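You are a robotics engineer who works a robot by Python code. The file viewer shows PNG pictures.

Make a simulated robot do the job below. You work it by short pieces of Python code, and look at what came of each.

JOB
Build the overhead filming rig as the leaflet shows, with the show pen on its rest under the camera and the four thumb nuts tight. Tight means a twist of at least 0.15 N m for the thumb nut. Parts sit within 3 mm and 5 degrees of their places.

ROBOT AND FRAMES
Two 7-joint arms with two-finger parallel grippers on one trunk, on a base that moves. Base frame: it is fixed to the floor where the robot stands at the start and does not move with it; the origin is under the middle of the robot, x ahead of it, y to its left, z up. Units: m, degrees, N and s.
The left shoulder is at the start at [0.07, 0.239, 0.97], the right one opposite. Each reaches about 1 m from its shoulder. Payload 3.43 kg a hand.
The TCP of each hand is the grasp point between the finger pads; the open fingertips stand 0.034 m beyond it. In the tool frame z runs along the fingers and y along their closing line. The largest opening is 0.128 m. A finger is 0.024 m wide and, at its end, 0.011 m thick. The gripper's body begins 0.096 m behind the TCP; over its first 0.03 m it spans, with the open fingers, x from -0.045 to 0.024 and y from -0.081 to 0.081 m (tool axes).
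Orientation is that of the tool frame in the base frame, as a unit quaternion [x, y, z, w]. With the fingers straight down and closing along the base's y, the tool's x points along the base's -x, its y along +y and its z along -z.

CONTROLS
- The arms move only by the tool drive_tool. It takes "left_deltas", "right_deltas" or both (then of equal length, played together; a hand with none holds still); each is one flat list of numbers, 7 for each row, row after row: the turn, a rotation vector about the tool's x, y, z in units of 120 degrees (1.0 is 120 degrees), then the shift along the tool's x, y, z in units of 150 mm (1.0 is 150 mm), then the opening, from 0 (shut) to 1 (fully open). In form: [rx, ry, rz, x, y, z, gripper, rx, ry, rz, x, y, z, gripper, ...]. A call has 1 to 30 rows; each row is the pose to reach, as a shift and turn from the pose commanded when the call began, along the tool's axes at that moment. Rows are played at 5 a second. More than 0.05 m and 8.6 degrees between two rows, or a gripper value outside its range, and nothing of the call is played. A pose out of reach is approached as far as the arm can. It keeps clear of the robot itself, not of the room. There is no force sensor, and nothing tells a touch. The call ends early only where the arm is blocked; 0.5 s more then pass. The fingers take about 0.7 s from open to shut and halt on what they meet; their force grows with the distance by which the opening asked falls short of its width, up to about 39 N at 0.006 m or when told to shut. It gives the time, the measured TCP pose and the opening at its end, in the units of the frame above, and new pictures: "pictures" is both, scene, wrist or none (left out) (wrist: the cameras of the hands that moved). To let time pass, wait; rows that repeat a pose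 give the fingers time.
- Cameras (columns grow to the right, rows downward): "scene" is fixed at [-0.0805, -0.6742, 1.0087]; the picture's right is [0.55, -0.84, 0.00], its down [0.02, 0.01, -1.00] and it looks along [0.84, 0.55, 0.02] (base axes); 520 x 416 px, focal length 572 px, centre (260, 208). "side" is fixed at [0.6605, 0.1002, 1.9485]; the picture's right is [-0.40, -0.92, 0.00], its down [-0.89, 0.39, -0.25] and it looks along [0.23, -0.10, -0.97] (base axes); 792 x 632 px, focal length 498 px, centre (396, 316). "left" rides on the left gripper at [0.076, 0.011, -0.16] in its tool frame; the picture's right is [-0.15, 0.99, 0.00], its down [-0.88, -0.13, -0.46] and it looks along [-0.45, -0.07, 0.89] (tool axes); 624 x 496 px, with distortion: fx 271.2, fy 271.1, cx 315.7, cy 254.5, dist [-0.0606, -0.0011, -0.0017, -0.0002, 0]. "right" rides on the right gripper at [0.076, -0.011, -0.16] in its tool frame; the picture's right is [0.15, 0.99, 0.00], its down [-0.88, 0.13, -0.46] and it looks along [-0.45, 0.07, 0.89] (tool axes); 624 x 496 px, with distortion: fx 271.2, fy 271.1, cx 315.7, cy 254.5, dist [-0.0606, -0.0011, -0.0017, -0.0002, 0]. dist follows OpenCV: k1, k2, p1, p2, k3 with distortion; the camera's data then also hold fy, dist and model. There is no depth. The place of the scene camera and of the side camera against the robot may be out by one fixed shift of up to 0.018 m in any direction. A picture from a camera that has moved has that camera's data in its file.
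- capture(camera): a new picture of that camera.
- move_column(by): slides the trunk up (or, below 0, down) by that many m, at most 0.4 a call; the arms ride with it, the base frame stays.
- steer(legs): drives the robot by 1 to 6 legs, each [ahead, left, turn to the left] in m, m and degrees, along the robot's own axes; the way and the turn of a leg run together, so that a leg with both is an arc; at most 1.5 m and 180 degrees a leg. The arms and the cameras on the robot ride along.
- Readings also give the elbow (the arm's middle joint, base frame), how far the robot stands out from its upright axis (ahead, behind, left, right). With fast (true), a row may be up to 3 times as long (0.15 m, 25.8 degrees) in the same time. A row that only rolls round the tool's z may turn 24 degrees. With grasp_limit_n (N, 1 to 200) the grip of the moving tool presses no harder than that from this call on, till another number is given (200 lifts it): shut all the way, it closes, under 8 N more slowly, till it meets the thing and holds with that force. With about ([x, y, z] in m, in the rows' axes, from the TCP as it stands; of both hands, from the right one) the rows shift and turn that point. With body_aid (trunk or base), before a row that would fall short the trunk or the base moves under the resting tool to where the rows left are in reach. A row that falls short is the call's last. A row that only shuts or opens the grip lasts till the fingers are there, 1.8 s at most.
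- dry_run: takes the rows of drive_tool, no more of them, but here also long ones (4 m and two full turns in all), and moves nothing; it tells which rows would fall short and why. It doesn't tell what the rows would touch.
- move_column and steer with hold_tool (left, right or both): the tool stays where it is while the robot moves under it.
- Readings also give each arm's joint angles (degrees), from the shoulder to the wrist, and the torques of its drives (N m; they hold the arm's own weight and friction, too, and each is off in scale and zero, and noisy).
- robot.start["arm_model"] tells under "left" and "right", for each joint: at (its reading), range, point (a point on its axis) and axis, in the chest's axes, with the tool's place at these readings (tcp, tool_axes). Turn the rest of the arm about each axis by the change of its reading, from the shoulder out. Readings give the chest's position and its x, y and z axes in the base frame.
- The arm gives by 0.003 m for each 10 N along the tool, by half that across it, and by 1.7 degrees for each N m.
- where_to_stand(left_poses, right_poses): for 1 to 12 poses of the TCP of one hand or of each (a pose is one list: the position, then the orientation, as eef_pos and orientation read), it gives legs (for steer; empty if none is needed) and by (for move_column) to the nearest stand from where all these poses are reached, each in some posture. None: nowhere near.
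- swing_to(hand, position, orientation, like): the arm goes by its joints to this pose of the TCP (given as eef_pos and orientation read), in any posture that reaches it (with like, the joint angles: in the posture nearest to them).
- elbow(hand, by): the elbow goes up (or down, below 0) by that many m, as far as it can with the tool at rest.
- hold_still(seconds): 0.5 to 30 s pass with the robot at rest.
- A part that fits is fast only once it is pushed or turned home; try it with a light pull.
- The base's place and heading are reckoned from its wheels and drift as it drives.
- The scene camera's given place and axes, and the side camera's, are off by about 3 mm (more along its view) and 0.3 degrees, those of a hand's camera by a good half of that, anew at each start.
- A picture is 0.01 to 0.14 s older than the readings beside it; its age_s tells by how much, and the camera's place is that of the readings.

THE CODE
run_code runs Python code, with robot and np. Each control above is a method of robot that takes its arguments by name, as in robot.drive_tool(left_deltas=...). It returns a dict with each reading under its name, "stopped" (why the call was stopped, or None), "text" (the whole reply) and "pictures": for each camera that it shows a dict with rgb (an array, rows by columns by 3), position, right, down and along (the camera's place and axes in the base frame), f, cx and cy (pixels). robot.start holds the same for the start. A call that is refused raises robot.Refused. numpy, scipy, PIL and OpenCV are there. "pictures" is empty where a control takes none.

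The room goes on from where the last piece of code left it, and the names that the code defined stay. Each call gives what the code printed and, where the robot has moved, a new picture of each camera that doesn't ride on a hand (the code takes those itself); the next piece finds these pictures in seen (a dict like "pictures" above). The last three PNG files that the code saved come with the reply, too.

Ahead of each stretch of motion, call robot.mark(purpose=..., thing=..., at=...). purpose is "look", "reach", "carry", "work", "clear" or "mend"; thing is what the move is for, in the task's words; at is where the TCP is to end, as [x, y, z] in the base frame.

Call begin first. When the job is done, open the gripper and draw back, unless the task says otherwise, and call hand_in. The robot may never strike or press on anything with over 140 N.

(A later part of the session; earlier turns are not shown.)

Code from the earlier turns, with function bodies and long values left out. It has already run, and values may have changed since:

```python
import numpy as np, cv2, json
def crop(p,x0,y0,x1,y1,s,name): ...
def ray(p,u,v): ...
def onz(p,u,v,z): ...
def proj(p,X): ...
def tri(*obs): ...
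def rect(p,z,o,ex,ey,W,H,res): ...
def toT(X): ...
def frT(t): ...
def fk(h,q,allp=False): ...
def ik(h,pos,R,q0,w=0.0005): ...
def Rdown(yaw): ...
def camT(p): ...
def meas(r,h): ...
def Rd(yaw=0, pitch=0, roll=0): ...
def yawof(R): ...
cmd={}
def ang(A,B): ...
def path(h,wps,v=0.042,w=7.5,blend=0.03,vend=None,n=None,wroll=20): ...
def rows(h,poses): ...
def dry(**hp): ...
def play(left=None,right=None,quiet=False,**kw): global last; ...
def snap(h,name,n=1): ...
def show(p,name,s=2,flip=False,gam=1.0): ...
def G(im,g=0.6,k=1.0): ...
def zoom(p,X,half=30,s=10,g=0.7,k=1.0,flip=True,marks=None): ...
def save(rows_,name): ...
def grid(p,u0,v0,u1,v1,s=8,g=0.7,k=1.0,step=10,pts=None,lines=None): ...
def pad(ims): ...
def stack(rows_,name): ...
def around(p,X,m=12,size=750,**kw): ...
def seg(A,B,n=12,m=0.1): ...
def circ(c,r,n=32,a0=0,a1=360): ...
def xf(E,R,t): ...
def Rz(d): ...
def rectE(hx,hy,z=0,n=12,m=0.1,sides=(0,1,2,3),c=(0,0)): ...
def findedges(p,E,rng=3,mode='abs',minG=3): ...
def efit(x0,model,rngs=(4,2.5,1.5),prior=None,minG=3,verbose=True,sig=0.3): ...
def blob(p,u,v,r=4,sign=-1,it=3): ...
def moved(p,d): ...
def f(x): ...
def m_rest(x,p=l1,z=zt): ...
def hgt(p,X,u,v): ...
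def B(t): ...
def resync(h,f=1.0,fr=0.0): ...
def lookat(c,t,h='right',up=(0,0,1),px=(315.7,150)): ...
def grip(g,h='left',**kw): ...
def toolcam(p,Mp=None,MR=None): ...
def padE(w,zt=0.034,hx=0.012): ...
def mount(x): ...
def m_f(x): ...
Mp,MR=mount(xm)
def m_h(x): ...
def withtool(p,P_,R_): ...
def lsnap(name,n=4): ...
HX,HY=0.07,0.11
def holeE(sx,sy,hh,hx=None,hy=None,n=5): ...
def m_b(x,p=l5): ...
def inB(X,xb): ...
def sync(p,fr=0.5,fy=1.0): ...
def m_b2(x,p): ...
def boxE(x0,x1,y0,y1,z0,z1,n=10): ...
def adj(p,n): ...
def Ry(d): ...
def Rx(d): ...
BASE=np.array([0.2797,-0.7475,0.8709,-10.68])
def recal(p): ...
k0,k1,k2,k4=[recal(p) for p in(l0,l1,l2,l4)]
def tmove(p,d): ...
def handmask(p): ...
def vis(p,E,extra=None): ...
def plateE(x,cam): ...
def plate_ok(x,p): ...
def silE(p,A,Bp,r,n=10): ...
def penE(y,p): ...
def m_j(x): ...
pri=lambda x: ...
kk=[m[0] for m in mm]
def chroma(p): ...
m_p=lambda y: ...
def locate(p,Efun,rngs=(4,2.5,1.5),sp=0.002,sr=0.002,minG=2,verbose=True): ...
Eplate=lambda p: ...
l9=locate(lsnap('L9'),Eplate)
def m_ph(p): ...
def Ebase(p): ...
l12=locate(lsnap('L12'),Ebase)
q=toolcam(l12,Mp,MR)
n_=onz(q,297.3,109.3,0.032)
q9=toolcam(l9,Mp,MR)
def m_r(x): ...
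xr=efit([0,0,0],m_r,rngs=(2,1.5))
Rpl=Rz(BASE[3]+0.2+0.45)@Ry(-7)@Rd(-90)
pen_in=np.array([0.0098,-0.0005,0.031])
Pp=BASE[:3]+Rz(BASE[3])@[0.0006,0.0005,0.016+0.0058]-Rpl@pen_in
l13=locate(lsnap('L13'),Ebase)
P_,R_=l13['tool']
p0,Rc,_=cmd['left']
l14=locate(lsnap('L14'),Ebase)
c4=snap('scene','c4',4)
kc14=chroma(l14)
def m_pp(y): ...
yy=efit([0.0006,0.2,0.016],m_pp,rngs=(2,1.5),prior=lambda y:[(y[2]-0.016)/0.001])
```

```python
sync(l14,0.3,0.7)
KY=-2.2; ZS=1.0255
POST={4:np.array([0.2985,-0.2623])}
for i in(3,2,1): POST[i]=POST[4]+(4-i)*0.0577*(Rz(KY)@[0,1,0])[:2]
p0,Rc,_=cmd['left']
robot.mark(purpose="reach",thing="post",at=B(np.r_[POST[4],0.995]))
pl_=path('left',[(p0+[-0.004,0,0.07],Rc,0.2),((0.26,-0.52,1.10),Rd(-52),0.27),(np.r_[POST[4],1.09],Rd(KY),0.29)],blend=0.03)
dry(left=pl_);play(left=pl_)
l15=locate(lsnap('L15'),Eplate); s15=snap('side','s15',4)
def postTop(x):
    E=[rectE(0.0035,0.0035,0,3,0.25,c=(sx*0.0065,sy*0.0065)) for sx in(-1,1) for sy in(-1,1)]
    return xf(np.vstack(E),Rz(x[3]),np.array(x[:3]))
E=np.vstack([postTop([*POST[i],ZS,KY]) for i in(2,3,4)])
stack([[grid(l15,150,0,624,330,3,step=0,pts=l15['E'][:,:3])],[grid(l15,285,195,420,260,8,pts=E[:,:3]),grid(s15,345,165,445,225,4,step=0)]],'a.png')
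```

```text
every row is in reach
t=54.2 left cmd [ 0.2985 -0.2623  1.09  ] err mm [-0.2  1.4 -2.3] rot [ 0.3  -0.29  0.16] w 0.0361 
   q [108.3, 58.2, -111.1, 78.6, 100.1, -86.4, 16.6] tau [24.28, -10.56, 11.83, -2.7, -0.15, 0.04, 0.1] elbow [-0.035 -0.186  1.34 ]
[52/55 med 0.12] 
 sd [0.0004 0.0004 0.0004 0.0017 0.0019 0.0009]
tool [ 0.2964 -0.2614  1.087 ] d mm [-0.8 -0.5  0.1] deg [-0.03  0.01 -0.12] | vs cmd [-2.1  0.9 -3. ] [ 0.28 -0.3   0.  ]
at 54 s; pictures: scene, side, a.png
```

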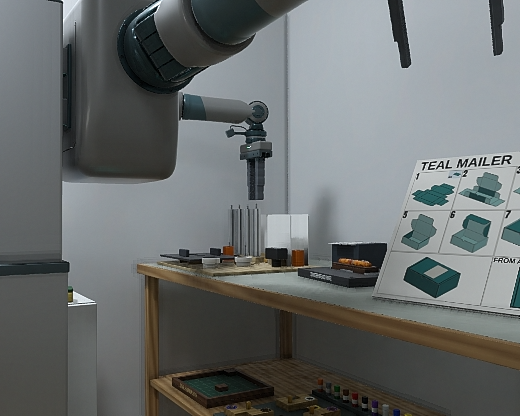

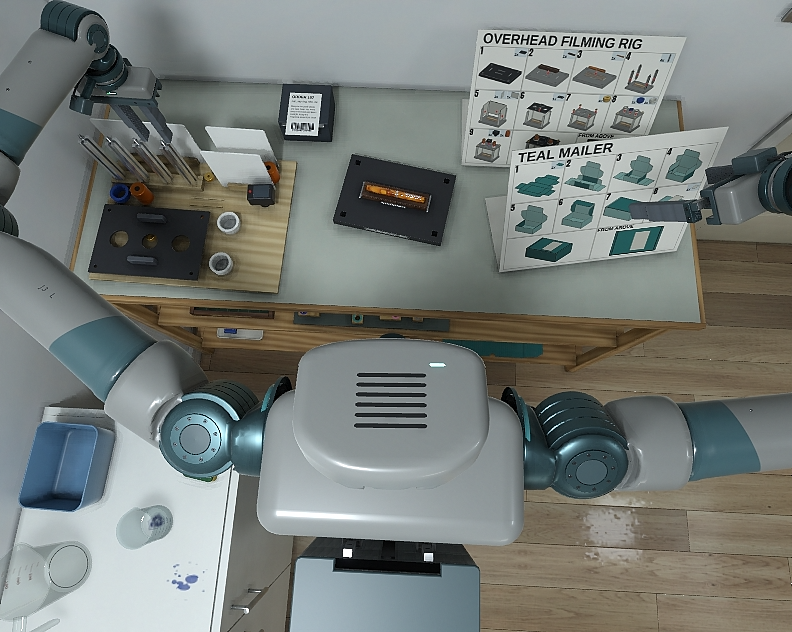

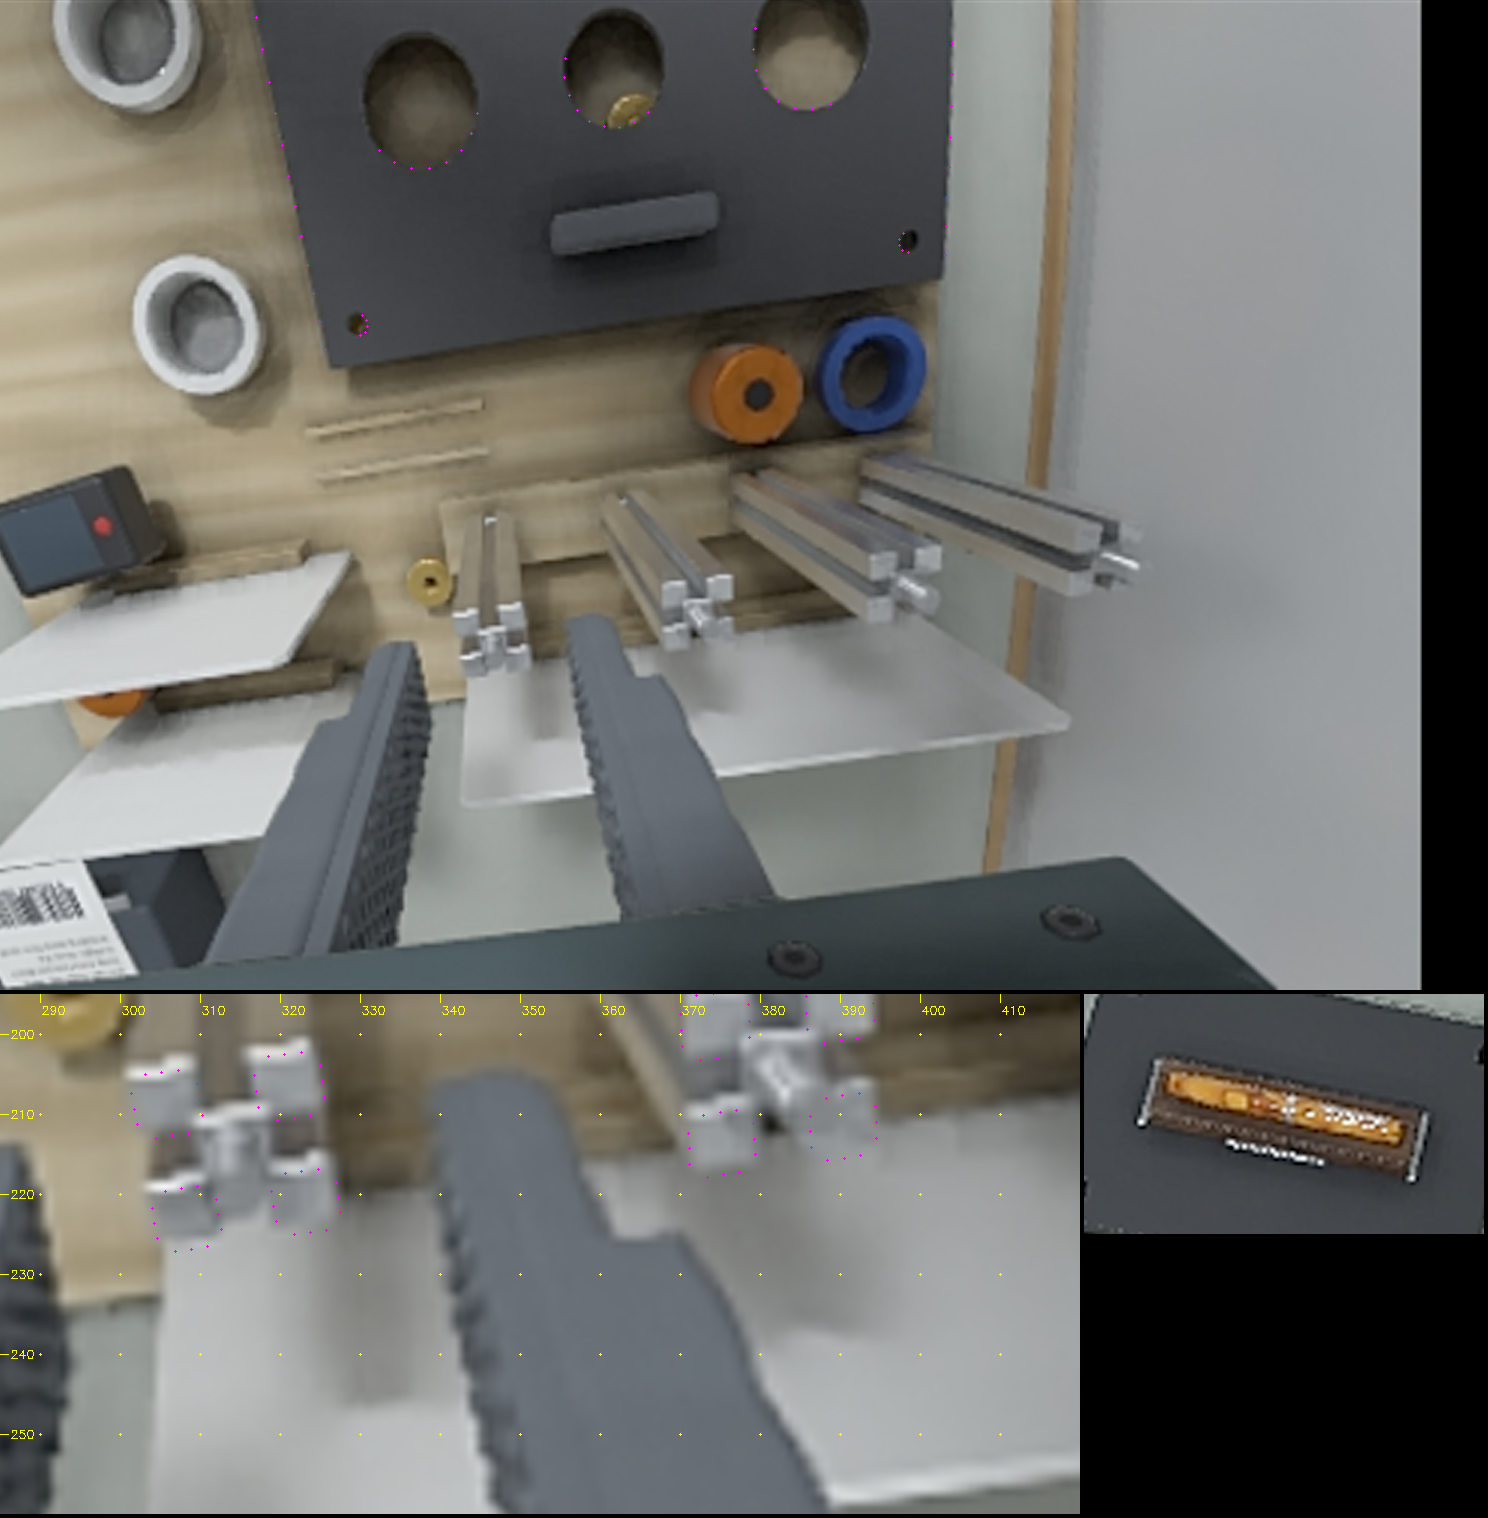

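```python
def m_t(x):
    E=np.vstack([postTop([x[0]+(4-i)*x[3]*np.sin(np.radians(-KY)),x[1]+(4-i)*x[3]*np.cos(np.radians(KY)),x[2],KY]) for i in(1,2,3,4)])
    return [(l15,E),(kk[4],postTop([x[0],x[1],x[2],KY]))]
xt=efit([*POST[4],ZS,0.0577],m_t,rngs=(2,1.5,1.2));print(xt)
ZS=xt[2]
for i in(4,3,2,1): POST[i]=xt[:2]+(4-i)*xt[3]*(Rz(KY)@[0,1,0])[:2]
print(POST)
print('stud tip',tri((kk[4],558,175.5),(k1,574.5,294)), 'foot',[onz(l15,u,v,0.8745) for u,v in[(306,173),(320,171.3)]])
mt=m_t(xt)
stack([[grid(l15,290,160,540,235,6,pts=mt[0][1][:,:3])],[grid(kk[4],470,120,570,210,6,pts=mt[1][1][:,:3])]],'a.png')
```

```text
[161/192 med 0.29] [40/48 med 0.40] 
 sd [0.0001 0.     0.0001 0.    ]
[ 0.2972 -0.2622  1.0268  0.0576]
{4: array([ 0.2972, -0.2622]), 3: array([ 0.2994, -0.2046]), 2: array([ 0.3016, -0.1471]), 1: array([ 0.3038, -0.0895])}
stud tip (array([ 0.2964, -0.2624,  1.0417]), [0.0012, 0.0012]) foot [array([ 0.29  , -0.2721,  0.8745]), array([ 0.2913, -0.2533,  0.8745])]
at 54 s; pictures: a.png
```

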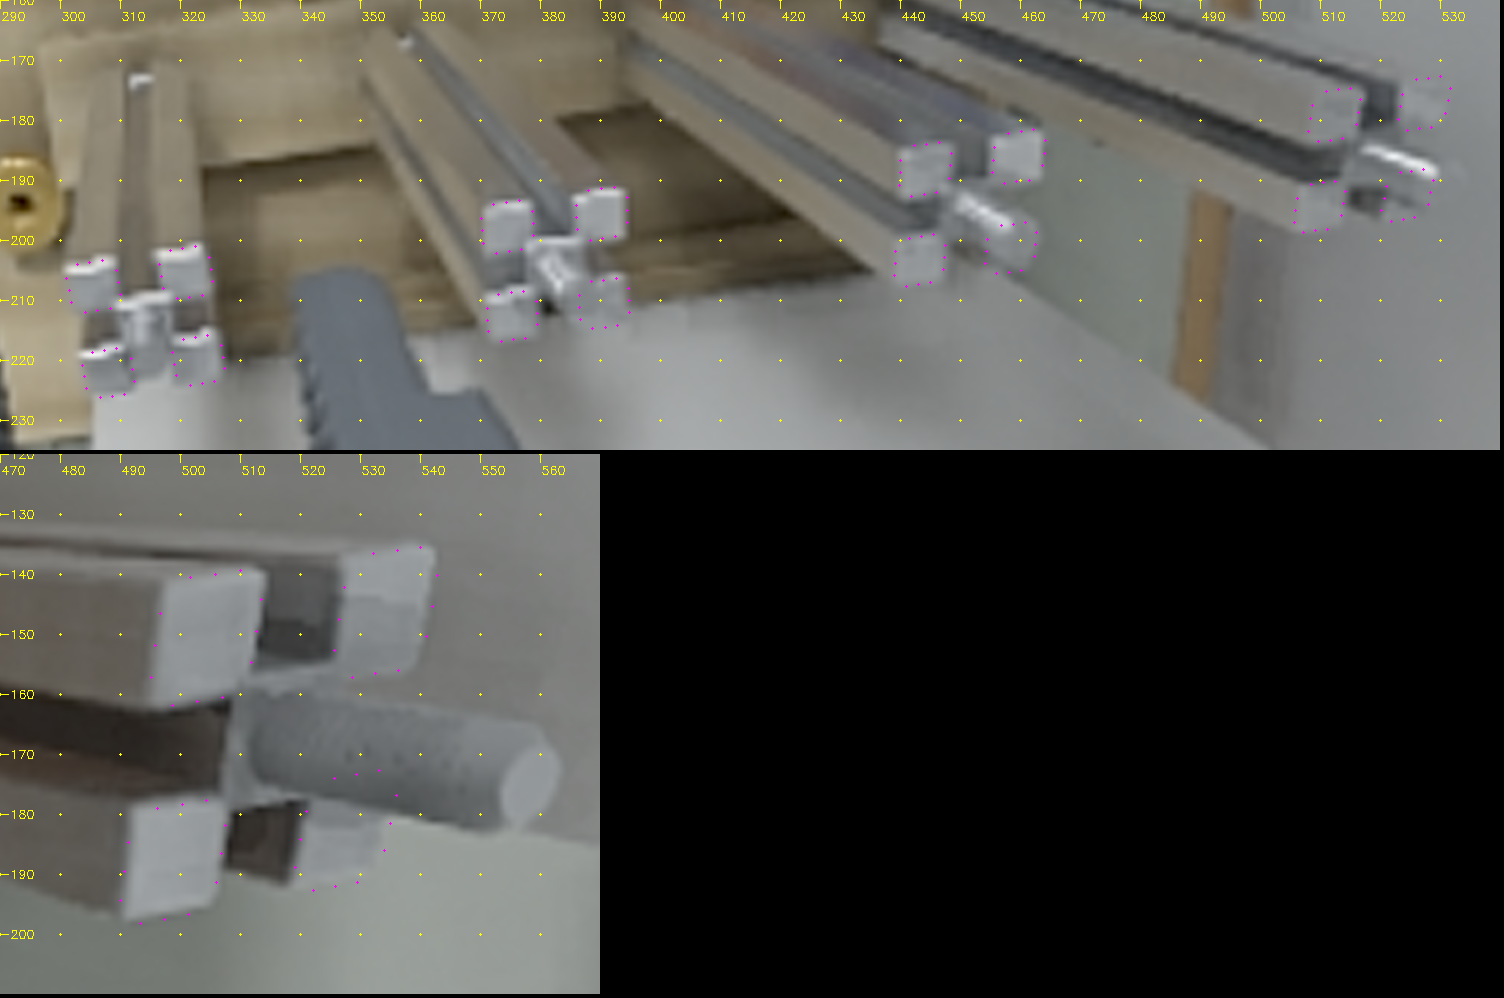

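```python
ZG=0.997
sync(l15,0.5,0.7)
play(left=path('left',[(np.r_[POST[4],1.06],Rd(KY),0.28),(np.r_[POST[4],ZG],Rd(KY),0.26)],v=0.025,blend=0.01))
def Eplate2(p):
    E=Eplate(p); return E
l16=locate(lsnap('L16'),Eplate)
def m_t1(p,x0):
    E0=postTop([*x0,ZS,KY]); ok=vis(p,E0)
    return lambda x:[(p,postTop([x[0],x[1],x[2],KY])[ok])]
x=efit([*POST[4],ZS],m_t1(l16,POST[4]),rngs=(2.5,1.5),prior=lambda x:[(x[2]-ZS)/0.0005]);print(x, 'in tool',l16['tool'][1].T@(x-l16['tool'][0]))
stack([[grid(l16,180,0,560,330,3,step=0,pts=l16['E'][:,:3]),grid(l16,280,170,360,320,5,pts=postTop([*x,KY])[:,:3])]],'a.png')
```

```text
t=56.0 left cmd [ 0.2972 -0.2622  0.997 ] err mm [ 0.5 -0.1  1.9] rot [0.22 0.05 0.05] w 0.0334 
   q [100.2, 57.9, -112.6, 78.7, 98.1, -77.4, 16.9] tau [24.29, -5.5, 11.47, -3.06, -0.23, 0.15, 0.06] elbow [-0.03  -0.184  1.302]
[42/43 med 0.11] 
 sd [0.0003 0.0003 0.0003 0.0017 0.0019 0.0008]
tool [ 0.2973 -0.2621  0.9983] d mm [ 0.4 -0.2  0. ] deg [0.05 0.01 0.08] | vs cmd [0.1 0.1 1.3] [ 0.1  -0.06  0.1 ]
[42/44 med 0.39] 
 sd [0.0002 0.0001 0.0004]
[ 0.2975 -0.2623  1.026 ] in tool [-0.0003 -0.0002 -0.0278]
at 56 s; pictures: scene, side, a.png
```

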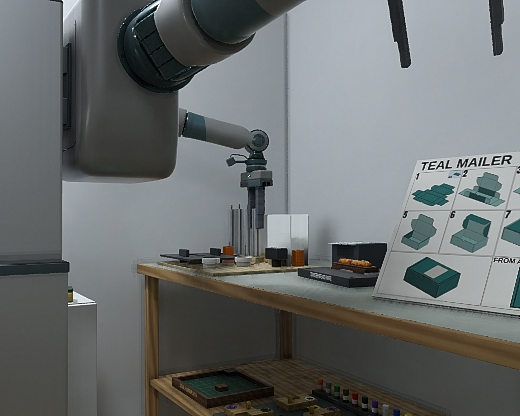

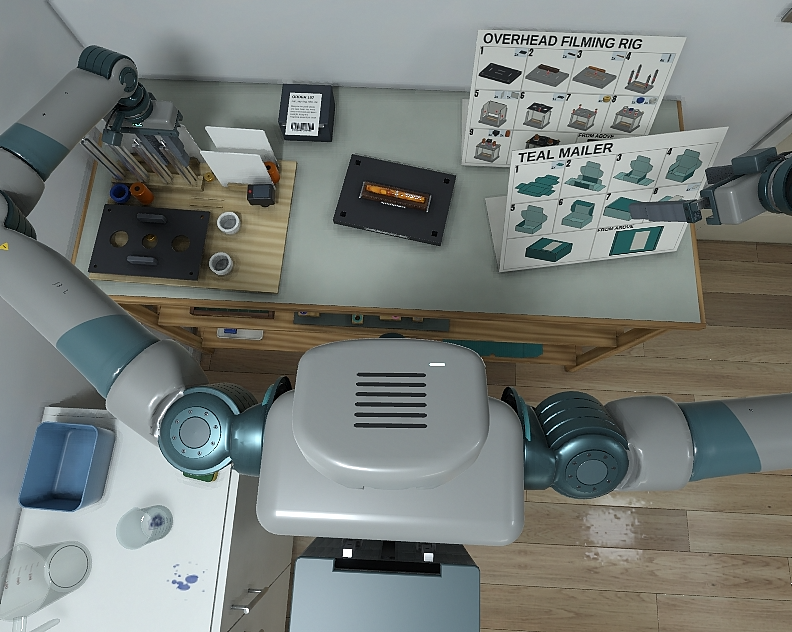

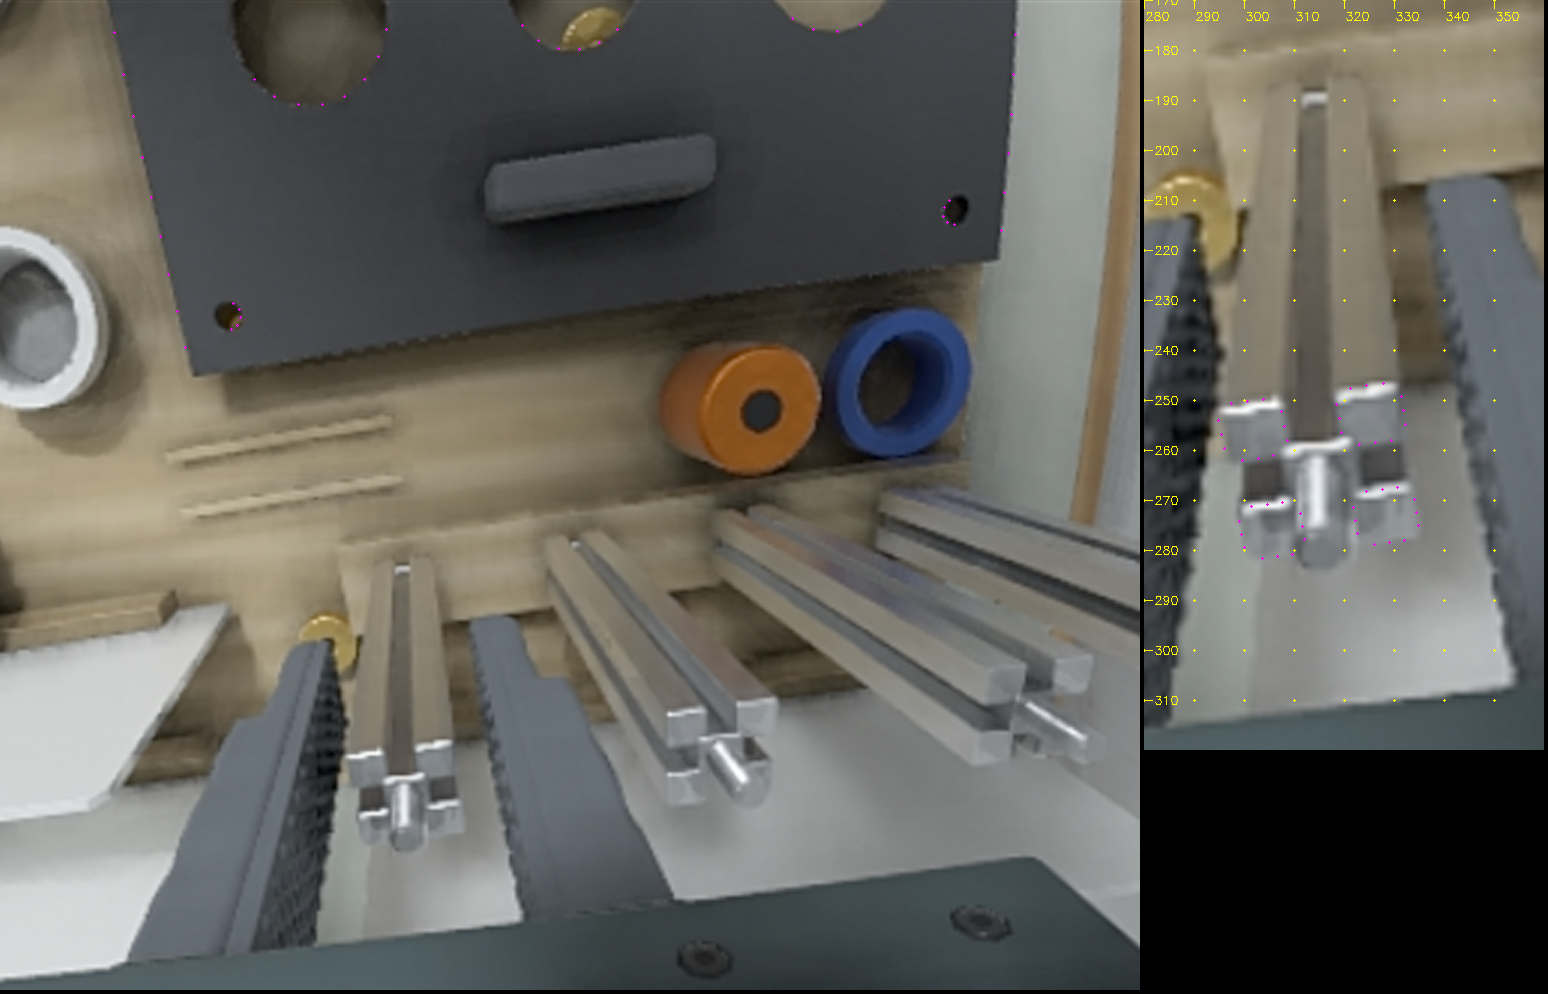

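```python
def hole(sx,sy): return BASE[:3]+Rz(BASE[3])@[sx*HX,sy*HY,0]
sync(l16,0.5,0.7)
grip(0,grasp_limit_n=200)
l17=lsnap('L17')
H=hole(1,-1); Rb=Rd(BASE[3]); p0,Rc,_=cmd['left']
robot.mark(purpose="carry",thing="post",at=B(H+[0,0,0.123]))
pl_=path('left',[(p0+[0,0,0.04],Rc,0)],v=0.014)[:-1]
save_=list(cmd['left']); cmd['left']=list(pl_[-1])
pl_+=path('left',[(p0+[0,0,0.065],Rc,0),((0.235,-0.32,1.085),Rd(-3)),((0.24,-0.52,1.085),Rd(-6)),(H+[0,0,0.205],Rb),(H+[0,0,0.16],Rb)],blend=0.025)
cmd['left']=save_
print(np.array([p[0] for p in pl_])); dry(left=pl_)
```

```text
t=57.4 left cmd [ 0.2973 -0.2621  0.9983] err mm [-0.4  0.1 -0.2] rot [ 0.17  0.08 -0.02] w 0.0196 
   q [100.2, 58.0, -112.6, 78.9, 97.9, -77.4, 17.1] tau [25.48, -6.01, 11.27, -1.66, -0.04, 0.12, 0.11] elbow [-0.028 -0.185  1.306]
[[ 0.2973 -0.2621  1.0019]
 [ 0.2973 -0.2621  1.0128]
 [ 0.2973 -0.2621  1.0238]
 [ 0.2973 -0.2621  1.0347]
 [ 0.2973 -0.2621  1.0483]
 [ 0.279  -0.2791  1.0697]
 [ 0.2503 -0.3062  1.0797]
 [ 0.2359 -0.3399  1.0849]
 [ 0.2365 -0.3805  1.085 ]
 [ 0.2375 -0.4213  1.085 ]
 [ 0.2386 -0.4621  1.085 ]
 [ 0.2398 -0.5028  1.085 ]
 [ 0.2458 -0.543   1.0844]
 [ 0.2558 -0.5825  1.0834]
 [ 0.2658 -0.6221  1.0823]
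 [ 0.2758 -0.6616  1.0813]
 [ 0.2858 -0.7012  1.0803]
 [ 0.2958 -0.7408  1.0792]
 [ 0.3058 -0.7803  1.0782]
 [ 0.3158 -0.8199  1.0772]
 [ 0.325  -0.8564  1.0731]
 [ 0.3281 -0.8686  1.0445]
 [ 0.3281 -0.8686  1.0309]]
every row is in reach
at 57 s; pictures: scene, side
```

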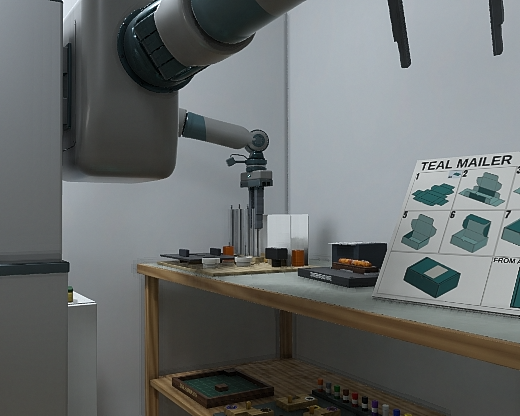

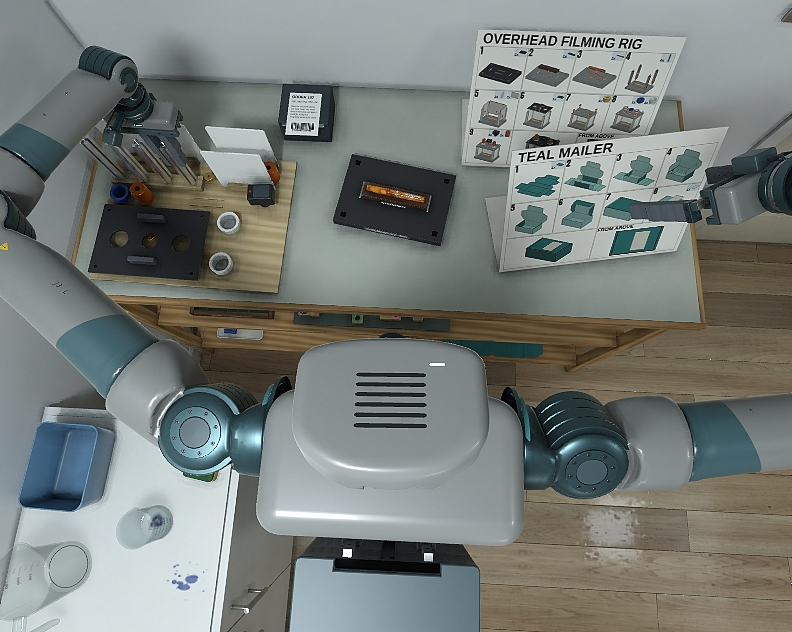

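```python
play(left=pl_)
def postmask(p):
    m=np.zeros((496,624),np.uint8); q=toolcam(p,Mp,MR)
    X=[(x,y,z) for x in(-.013,.013) for y in(-.013,.013) for z in(-0.045,0.127)]
    cv2.fillConvexPoly(m,cv2.convexHull(np.round(proj(q,X)).astype(np.int32)),1); return m
def occ_box(p,c,R,hs):
    X=[np.array(c)+R@(np.array([a,b,d])*hs) for a in(-1,1) for b in(-1,1) for d in(-1,1)]
    X=np.array(X); m=np.zeros((496,624),np.uint8)
    # dense points, since the lens bends long edges
    T=np.array([X[i]+t*(X[j]-X[i]) for i in range(8) for j in range(i) for t in np.linspace(0,1,6)]); d=T-p['position']; z=d@p['along']
    T=T[(z>0.02)&(np.hypot(d@p['right'],d@p['down'])<1.9*z)]
    if len(T)>3: cv2.fillConvexPoly(m,cv2.convexHull(np.round(proj(p,T)).astype(np.int32)),1)
    return m
PLACED=[]
def Ebase_(held=None):
    def f(p):
        E=np.vstack([holeE(sx,sy,.0065) for sx in(-1,1) for sy in(-1,1)]+[rectE(0.09,0.13,0,30,0.03)]); E=xf(E,Rz(BASE[3]),BASE[:3])
        m=occ_box(p,BASE[:3]+[0,0,0.014],Rz(BASE[3]),np.array([0.024,0.085,0.016]))
        if held is not None: m|=held(p)
        for s in PLACED: m|=occ_box(p,hole(*s)+[0,0,0.085],Rz(BASE[3]),np.array([0.013,0.013,0.087]))
        ok=vis(p,E,m); nrm=np.cross(E[:,3:],[0,0,1]); fac=((p['position']-E[:,:3])*nrm).sum(1)
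        # near sides: the outline there is the lower edge
        near=np.zeros(len(E),bool); near[80:]=fac[80:]>0.004; E[near,2]-=0.02
        ok&=vis(p,E,m)
        return E[ok]
    return f
l18=locate(lsnap('L18'),Ebase_(postmask)); c5=snap('scene','c5',4)
q=toolcam(l18,Mp,MR)
def postE(x):
    """held post: x = centre of the shoulder plane (3), tilt about y, about x, roll"""
    R=Rz(x[5])@Rx(x[4])@Ry(x[3]); E=[seg((.01,s*.003,0),(.01,s*.01,0),4,0.2) for s in(-1,1)]
    E+=[seg((.01,y,-0.002),(.01,y,-0.07),10) for y in(-.01,.01)]
    return xf(np.vstack(E),R,np.array(x[:3]))
stack([[grid(l18,180,0,624,330,3,step=0,pts=l18['E'][:,:3])],[grid(q,285,165,345,225,12,pts=postE([0,0,0.123,0,0,0])[:,:3]),grid(c5,345,235,385,285,14)]],'a.png')
```

```text
t=63.0 left cmd [ 0.3281 -0.8686  1.0309] err mm [ 2.8 -2.   0. ] rot [-0.11 -0.02  0.05] w 0.0196 
   q [97.4, -2.8, -104.4, 61.5, 103.6, -80.4, 51.8] tau [34.34, 1.62, 10.17, -2.34, -0.08, 0.1, 0.1] elbow [ 0.141 -0.586  1.318]
[142/158 med 0.18] 
 sd [0.0003 0.0003 0.0003 0.0013 0.0012 0.0004]
tool [ 0.3299 -0.8713  1.0319] d mm [-0.2 -0.3  0.8] deg [ 0.09 -0.01  0.  ] | vs cmd [ 1.8 -2.7  1. ] [-0.12 -0.08  0.02]
at 63 s; pictures: scene, side, a.png
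```

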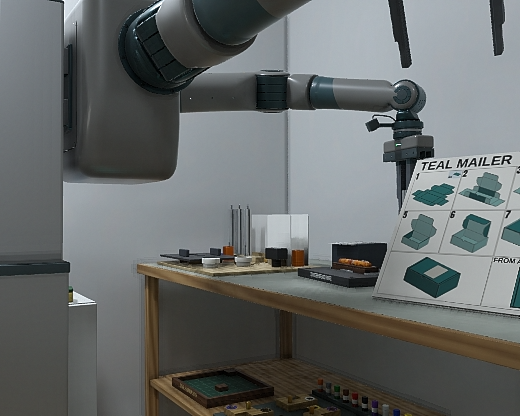

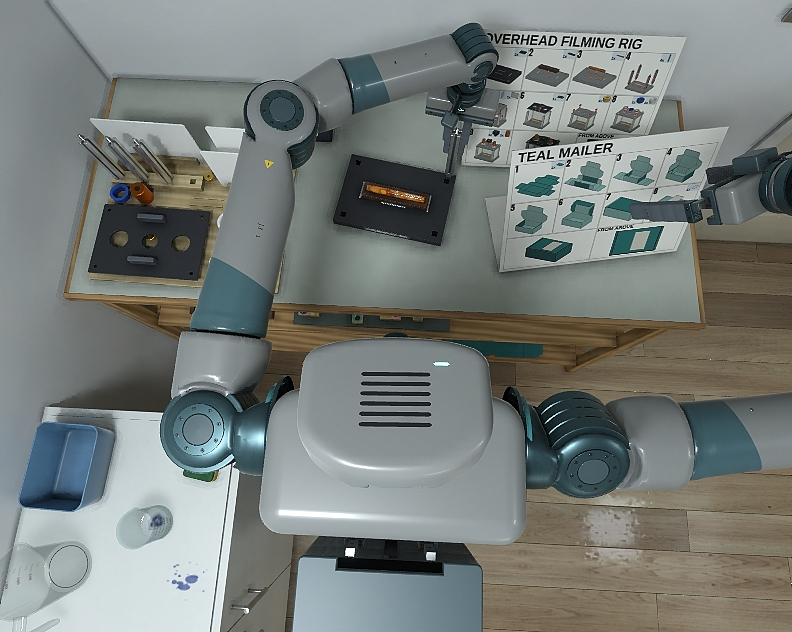

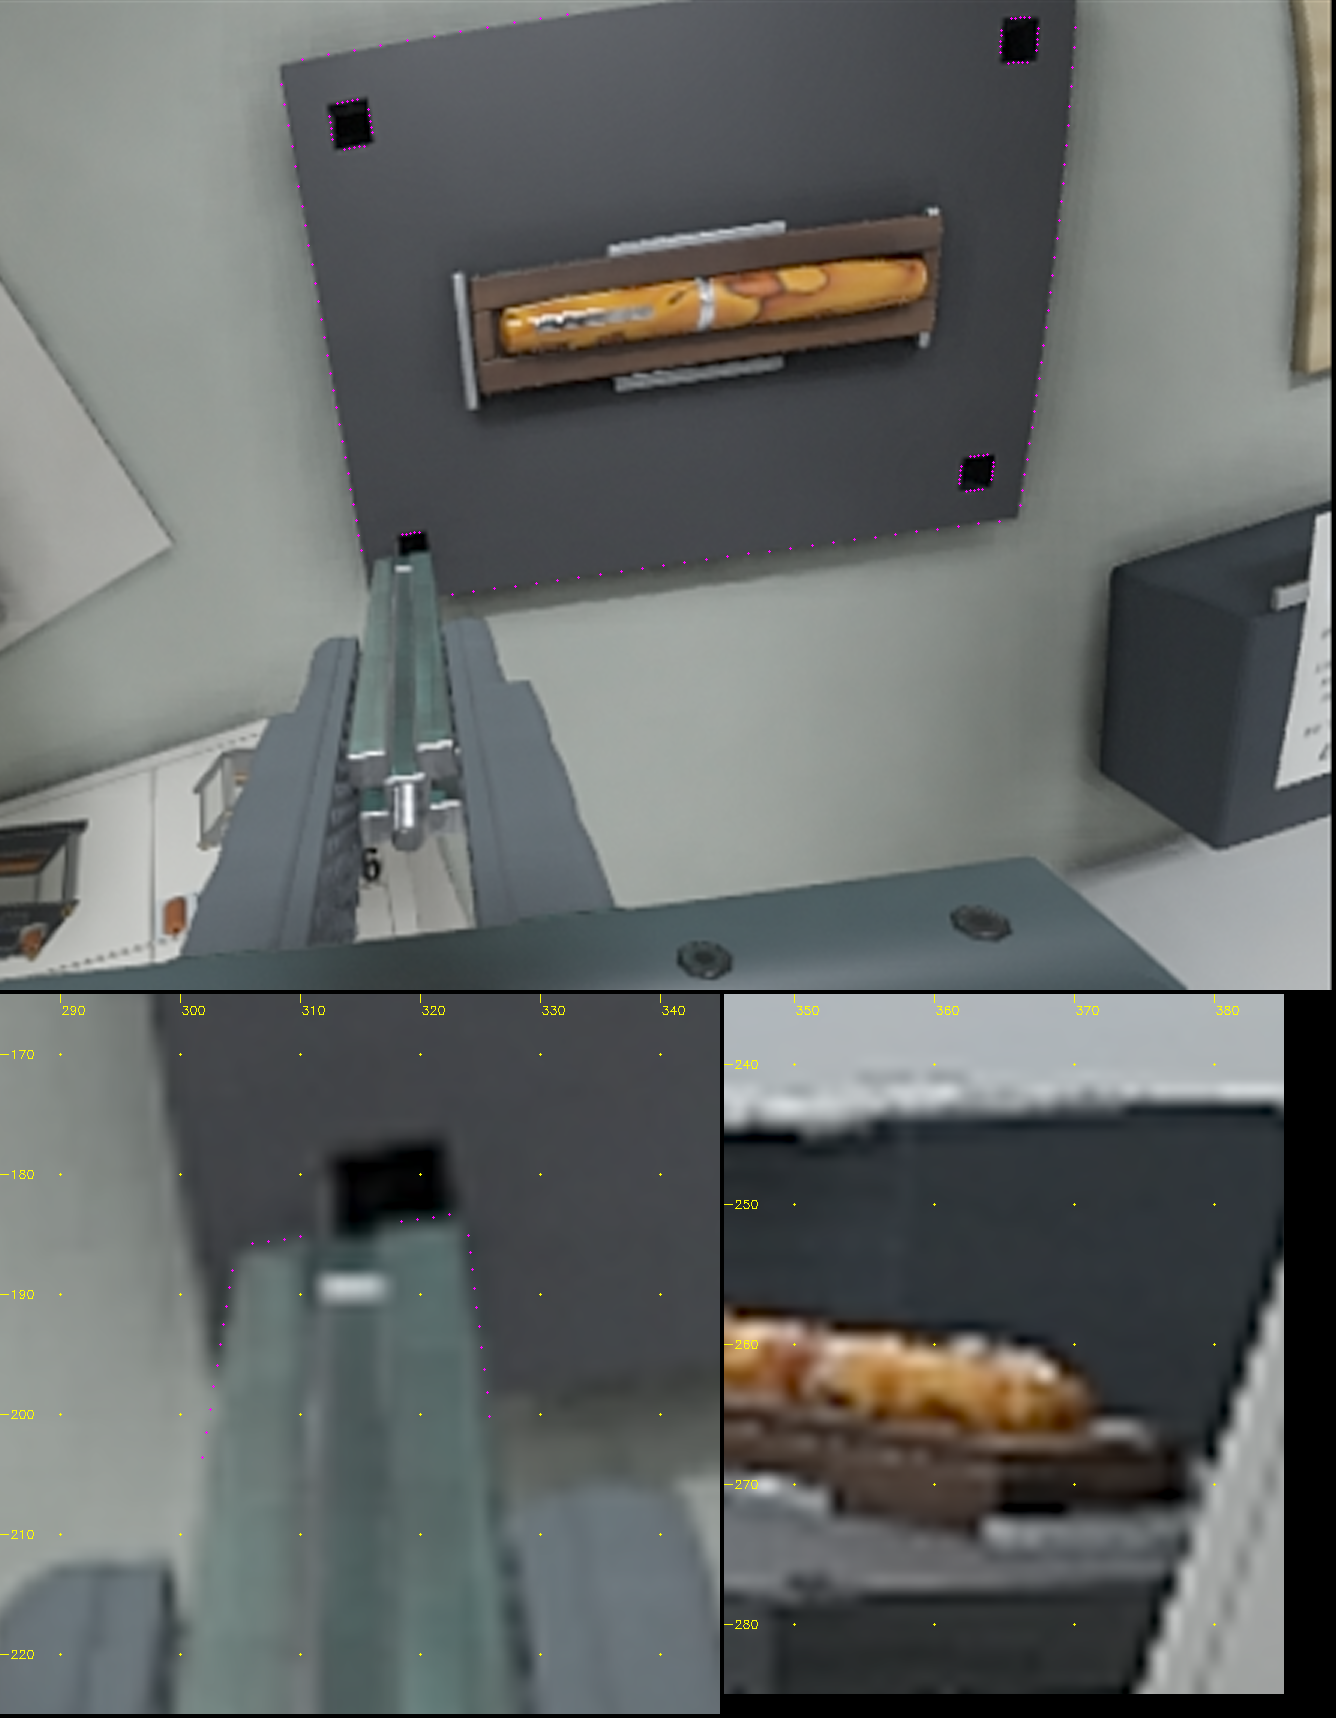

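```python
LP=0.151
def fitpost(p,ztop=-0.028,vb=True):
    q=toolcam(p,Mp,MR)
    def mdl(x):
        b=np.array([x[0],x[1],x[4]+LP]);t=np.array([x[2],x[3],x[4]]); d=(b-t)/np.linalg.norm(b-t); ex_=np.cross([0,1,0],d);ex_/=np.linalg.norm(ex_);R=np.stack([ex_,np.cross(d,ex_),d],1)
        hw=x[5]
        E=[seg((.01,s*.003,0),(.01,s*.01,0),4,0.25) for s in(-1,1)]+[seg((.01,y,-0.003),(.01,y,-0.06),10) for y in(-hw,hw)]
        E2=[seg((.01,y,-0.01),(.01,y,-0.14),14) for y in(-.003,.003)]
        Tt=xf(postTop([0,0,0,0]),R,t)
        return [(q,xf(np.vstack(E),R,b)),(q,Tt),(q,xf(np.vstack(E2),R,b))]
    x=efit([-0.0005,0,-0.0003,0,ztop,0.0098],mdl,rngs=(2,1.5,1.2),prior=lambda x:[(x[4]-ztop)/0.0006],verbose=vb)
    print('post foot',(x[:2]*1000).round(2),'top',(x[2:5]*1000).round(2),'hw',round(x[5]*1000,2))
    return x,mdl(x)
xpo,mp=fitpost(l18)
stack([[grid(q,290,170,340,290,10,pts=np.vstack([m[1][:,:3] for m in mp])),grid(q,300,172,330,196,28,step=5,g=.5)]],'a.png')
for v in(184.8,188.2): print([onz(q,313.7,v,z)[0].round(4) for z in(0.123,0.135,0.139,0.141)])
```

```text
[27/28 med 0.12] [39/48 med 0.41] [19/28 med 0.26] 
 sd [0.0002 0.0001 0.0002 0.0001 0.0005 0.0001]
post foot [-0.81 -0.33] top [ -0.68   0.3  -27.3 ] hw 9.57
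[np.float64(0.0098), np.float64(0.0072), np.float64(0.0063), np.float64(0.0058)]
[np.float64(0.0063), np.float64(0.0035), np.float64(0.0026), np.float64(0.0021)]
at 63 s; pictures: a.png
```

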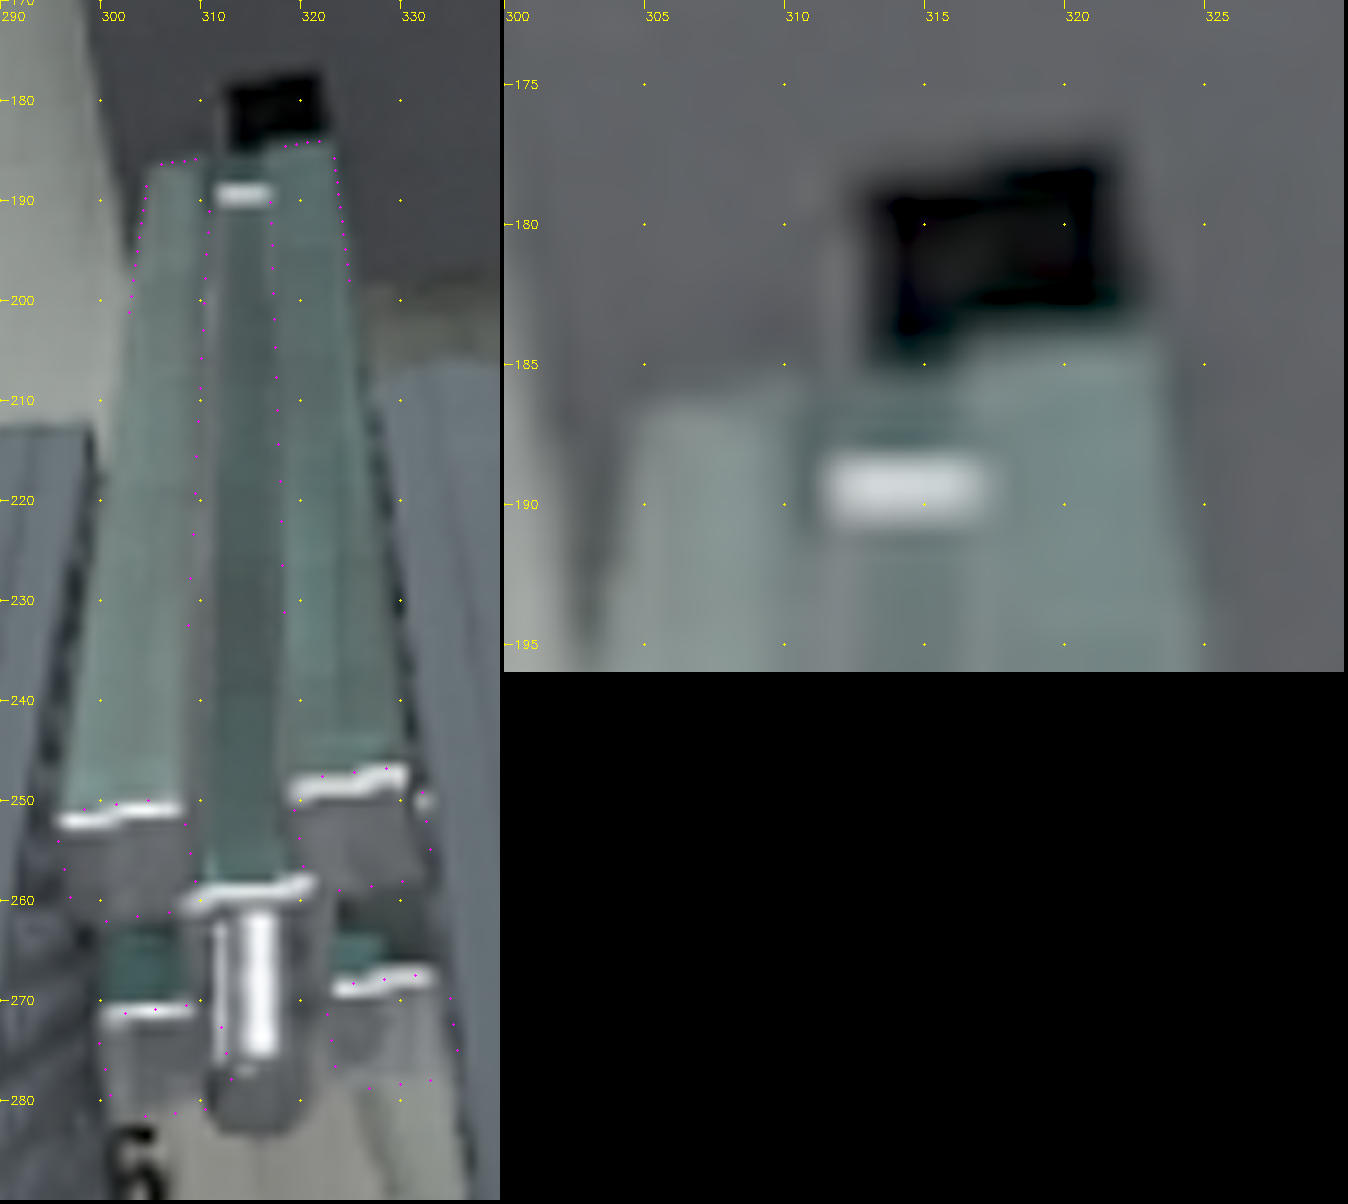

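```python
def aimpost(H,foot,h,R=None):
    R=Rd(BASE[3]) if R is None else R
    return H+[0,0,h]-R@foot,R
foot=np.array([-0.0008,-0.0003,0.1237])
sync(l18,0.5,0.7)
Pt,Rt=aimpost(H,foot,0.0195)
play(left=path('left',[(Pt+[0,0,0.008],Rt),(Pt,Rt)],v=0.007,blend=0.003))
l19=locate(lsnap('L19'),Ebase_(postmask));P_,R_=l19['tool'];print('foot-hole',((P_+R_@foot-H)*1000).round(2),'yaw',yawof(R_)-BASE[3],'tilt',np.degrees(R_[:2,2]))
stack([[grid(l19,298,170,332,200,24,step=5,g=.5,pts=xf(holeE(1,-1,.0065),Rz(BASE[3]),BASE[:3])[:,:3])]],'a.png')
```

```text
t=64.4 left cmd [ 0.3274 -0.8681  1.0141] err mm [-1.1  1.4  0.1] rot [0.   0.   0.05] w 0.0196 
   q [97.0, -2.2, -106.0, 63.1, 103.8, -78.5, 52.6] tau [32.87, 1.09, 10.29, -2.96, -0.19, 0.25, 0.19] elbow [ 0.145 -0.582  1.314]
[135/149 med 0.17] 
 sd [0.0003 0.0003 0.0003 0.0016 0.0013 0.0005]
tool [ 0.3266 -0.8666  1.0147] d mm [0.6 0.2 0.9] deg [ 0.05 -0.01  0.06] | vs cmd [-0.7  1.5  0.6] [-0.17 -0.07  0.08]
foot-hole [-0.57  1.18 20.15] yaw 0.07815488781959345 tilt [ 0.0738 -0.1681]
at 64 s; pictures: scene, side, a.png
```

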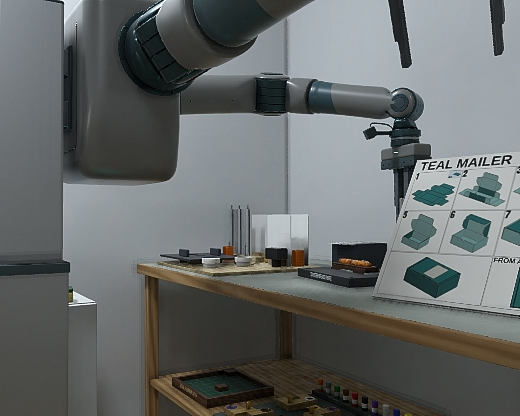

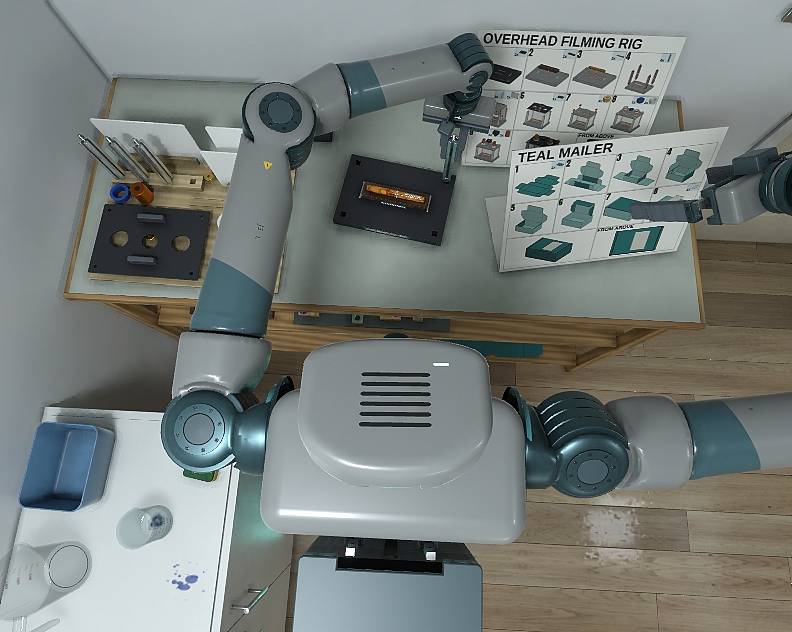

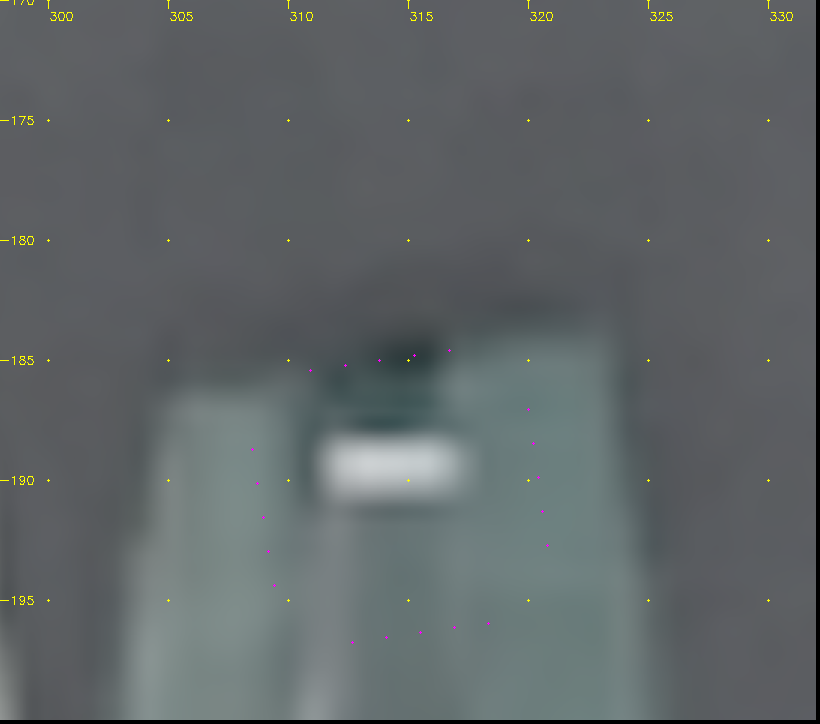

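```python
def report(p,H,foot):
    P_,R_=p['tool']; print('foot-hole',((P_+R_@foot-H)*1000).round(2),'yaw',round(yawof(R_)-BASE[3],2),'tilt',np.degrees(R_[:2,2]).round(2))
def shift(p,target,pt):
    """commanded position that takes the hand's point pt (tool axes) to target, keeping the turn"""
    P_,R_=p['tool']; return cmd['left'][0]+(target-(P_+R_@pt))
Rc=cmd['left'][1]; Pt=shift(l19,H,foot)
play(left=[(Pt+[0,0,h],Rc,0) for h in(0.019,0.018,0.017,0.0155,0.014,0.0125,0.011)])
l20=locate(lsnap('L20'),Ebase_(postmask));report(l20,H,foot)
xpo,mp=fitpost(l20)
stack([[grid(l20,298,170,332,200,24,step=5,g=.5,pts=xf(holeE(1,-1,.0065),Rz(BASE[3]),BASE[:3])[:,:3])]],'a.png')
```

```text
t=66.0 left cmd [ 0.3279 -0.8693  1.0049] err mm [-2.   2.1  2.3] rot [-0.08 -0.24  0.05] w 0.0196 
   q [96.3, -2.3, -106.2, 63.0, 103.1, -77.9, 52.7] tau [31.77, 0.61, 10.16, -2.19, -0.05, 0.08, 0.13] elbow [ 0.146 -0.582  1.306]
[125/142 med 0.19] 
 sd [0.0003 0.0003 0.0003 0.0016 0.0012 0.0005]
tool [ 0.3269 -0.8676  1.0068] d mm [ 0.5 -1.3 -0.2] deg [ 0.01 -0.03  0.05] | vs cmd [-1.1  1.7  1.9] [-0.16 -0.25  0.05]
foot-hole [ 0.04  0.22 12.21] yaw 0.05 tilt [ 0.25 -0.16]
[28/28 med 0.12] [41/48 med 0.42] [23/28 med 0.49] 
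 sd [0.0002 0.0001 0.0002 0.0001 0.0004 0.0001]
post foot [-1.16 -0.19] top [ -1.15  -0.24 -26.02] hw 9.8
at 66 s; pictures: scene, side, a.png
```

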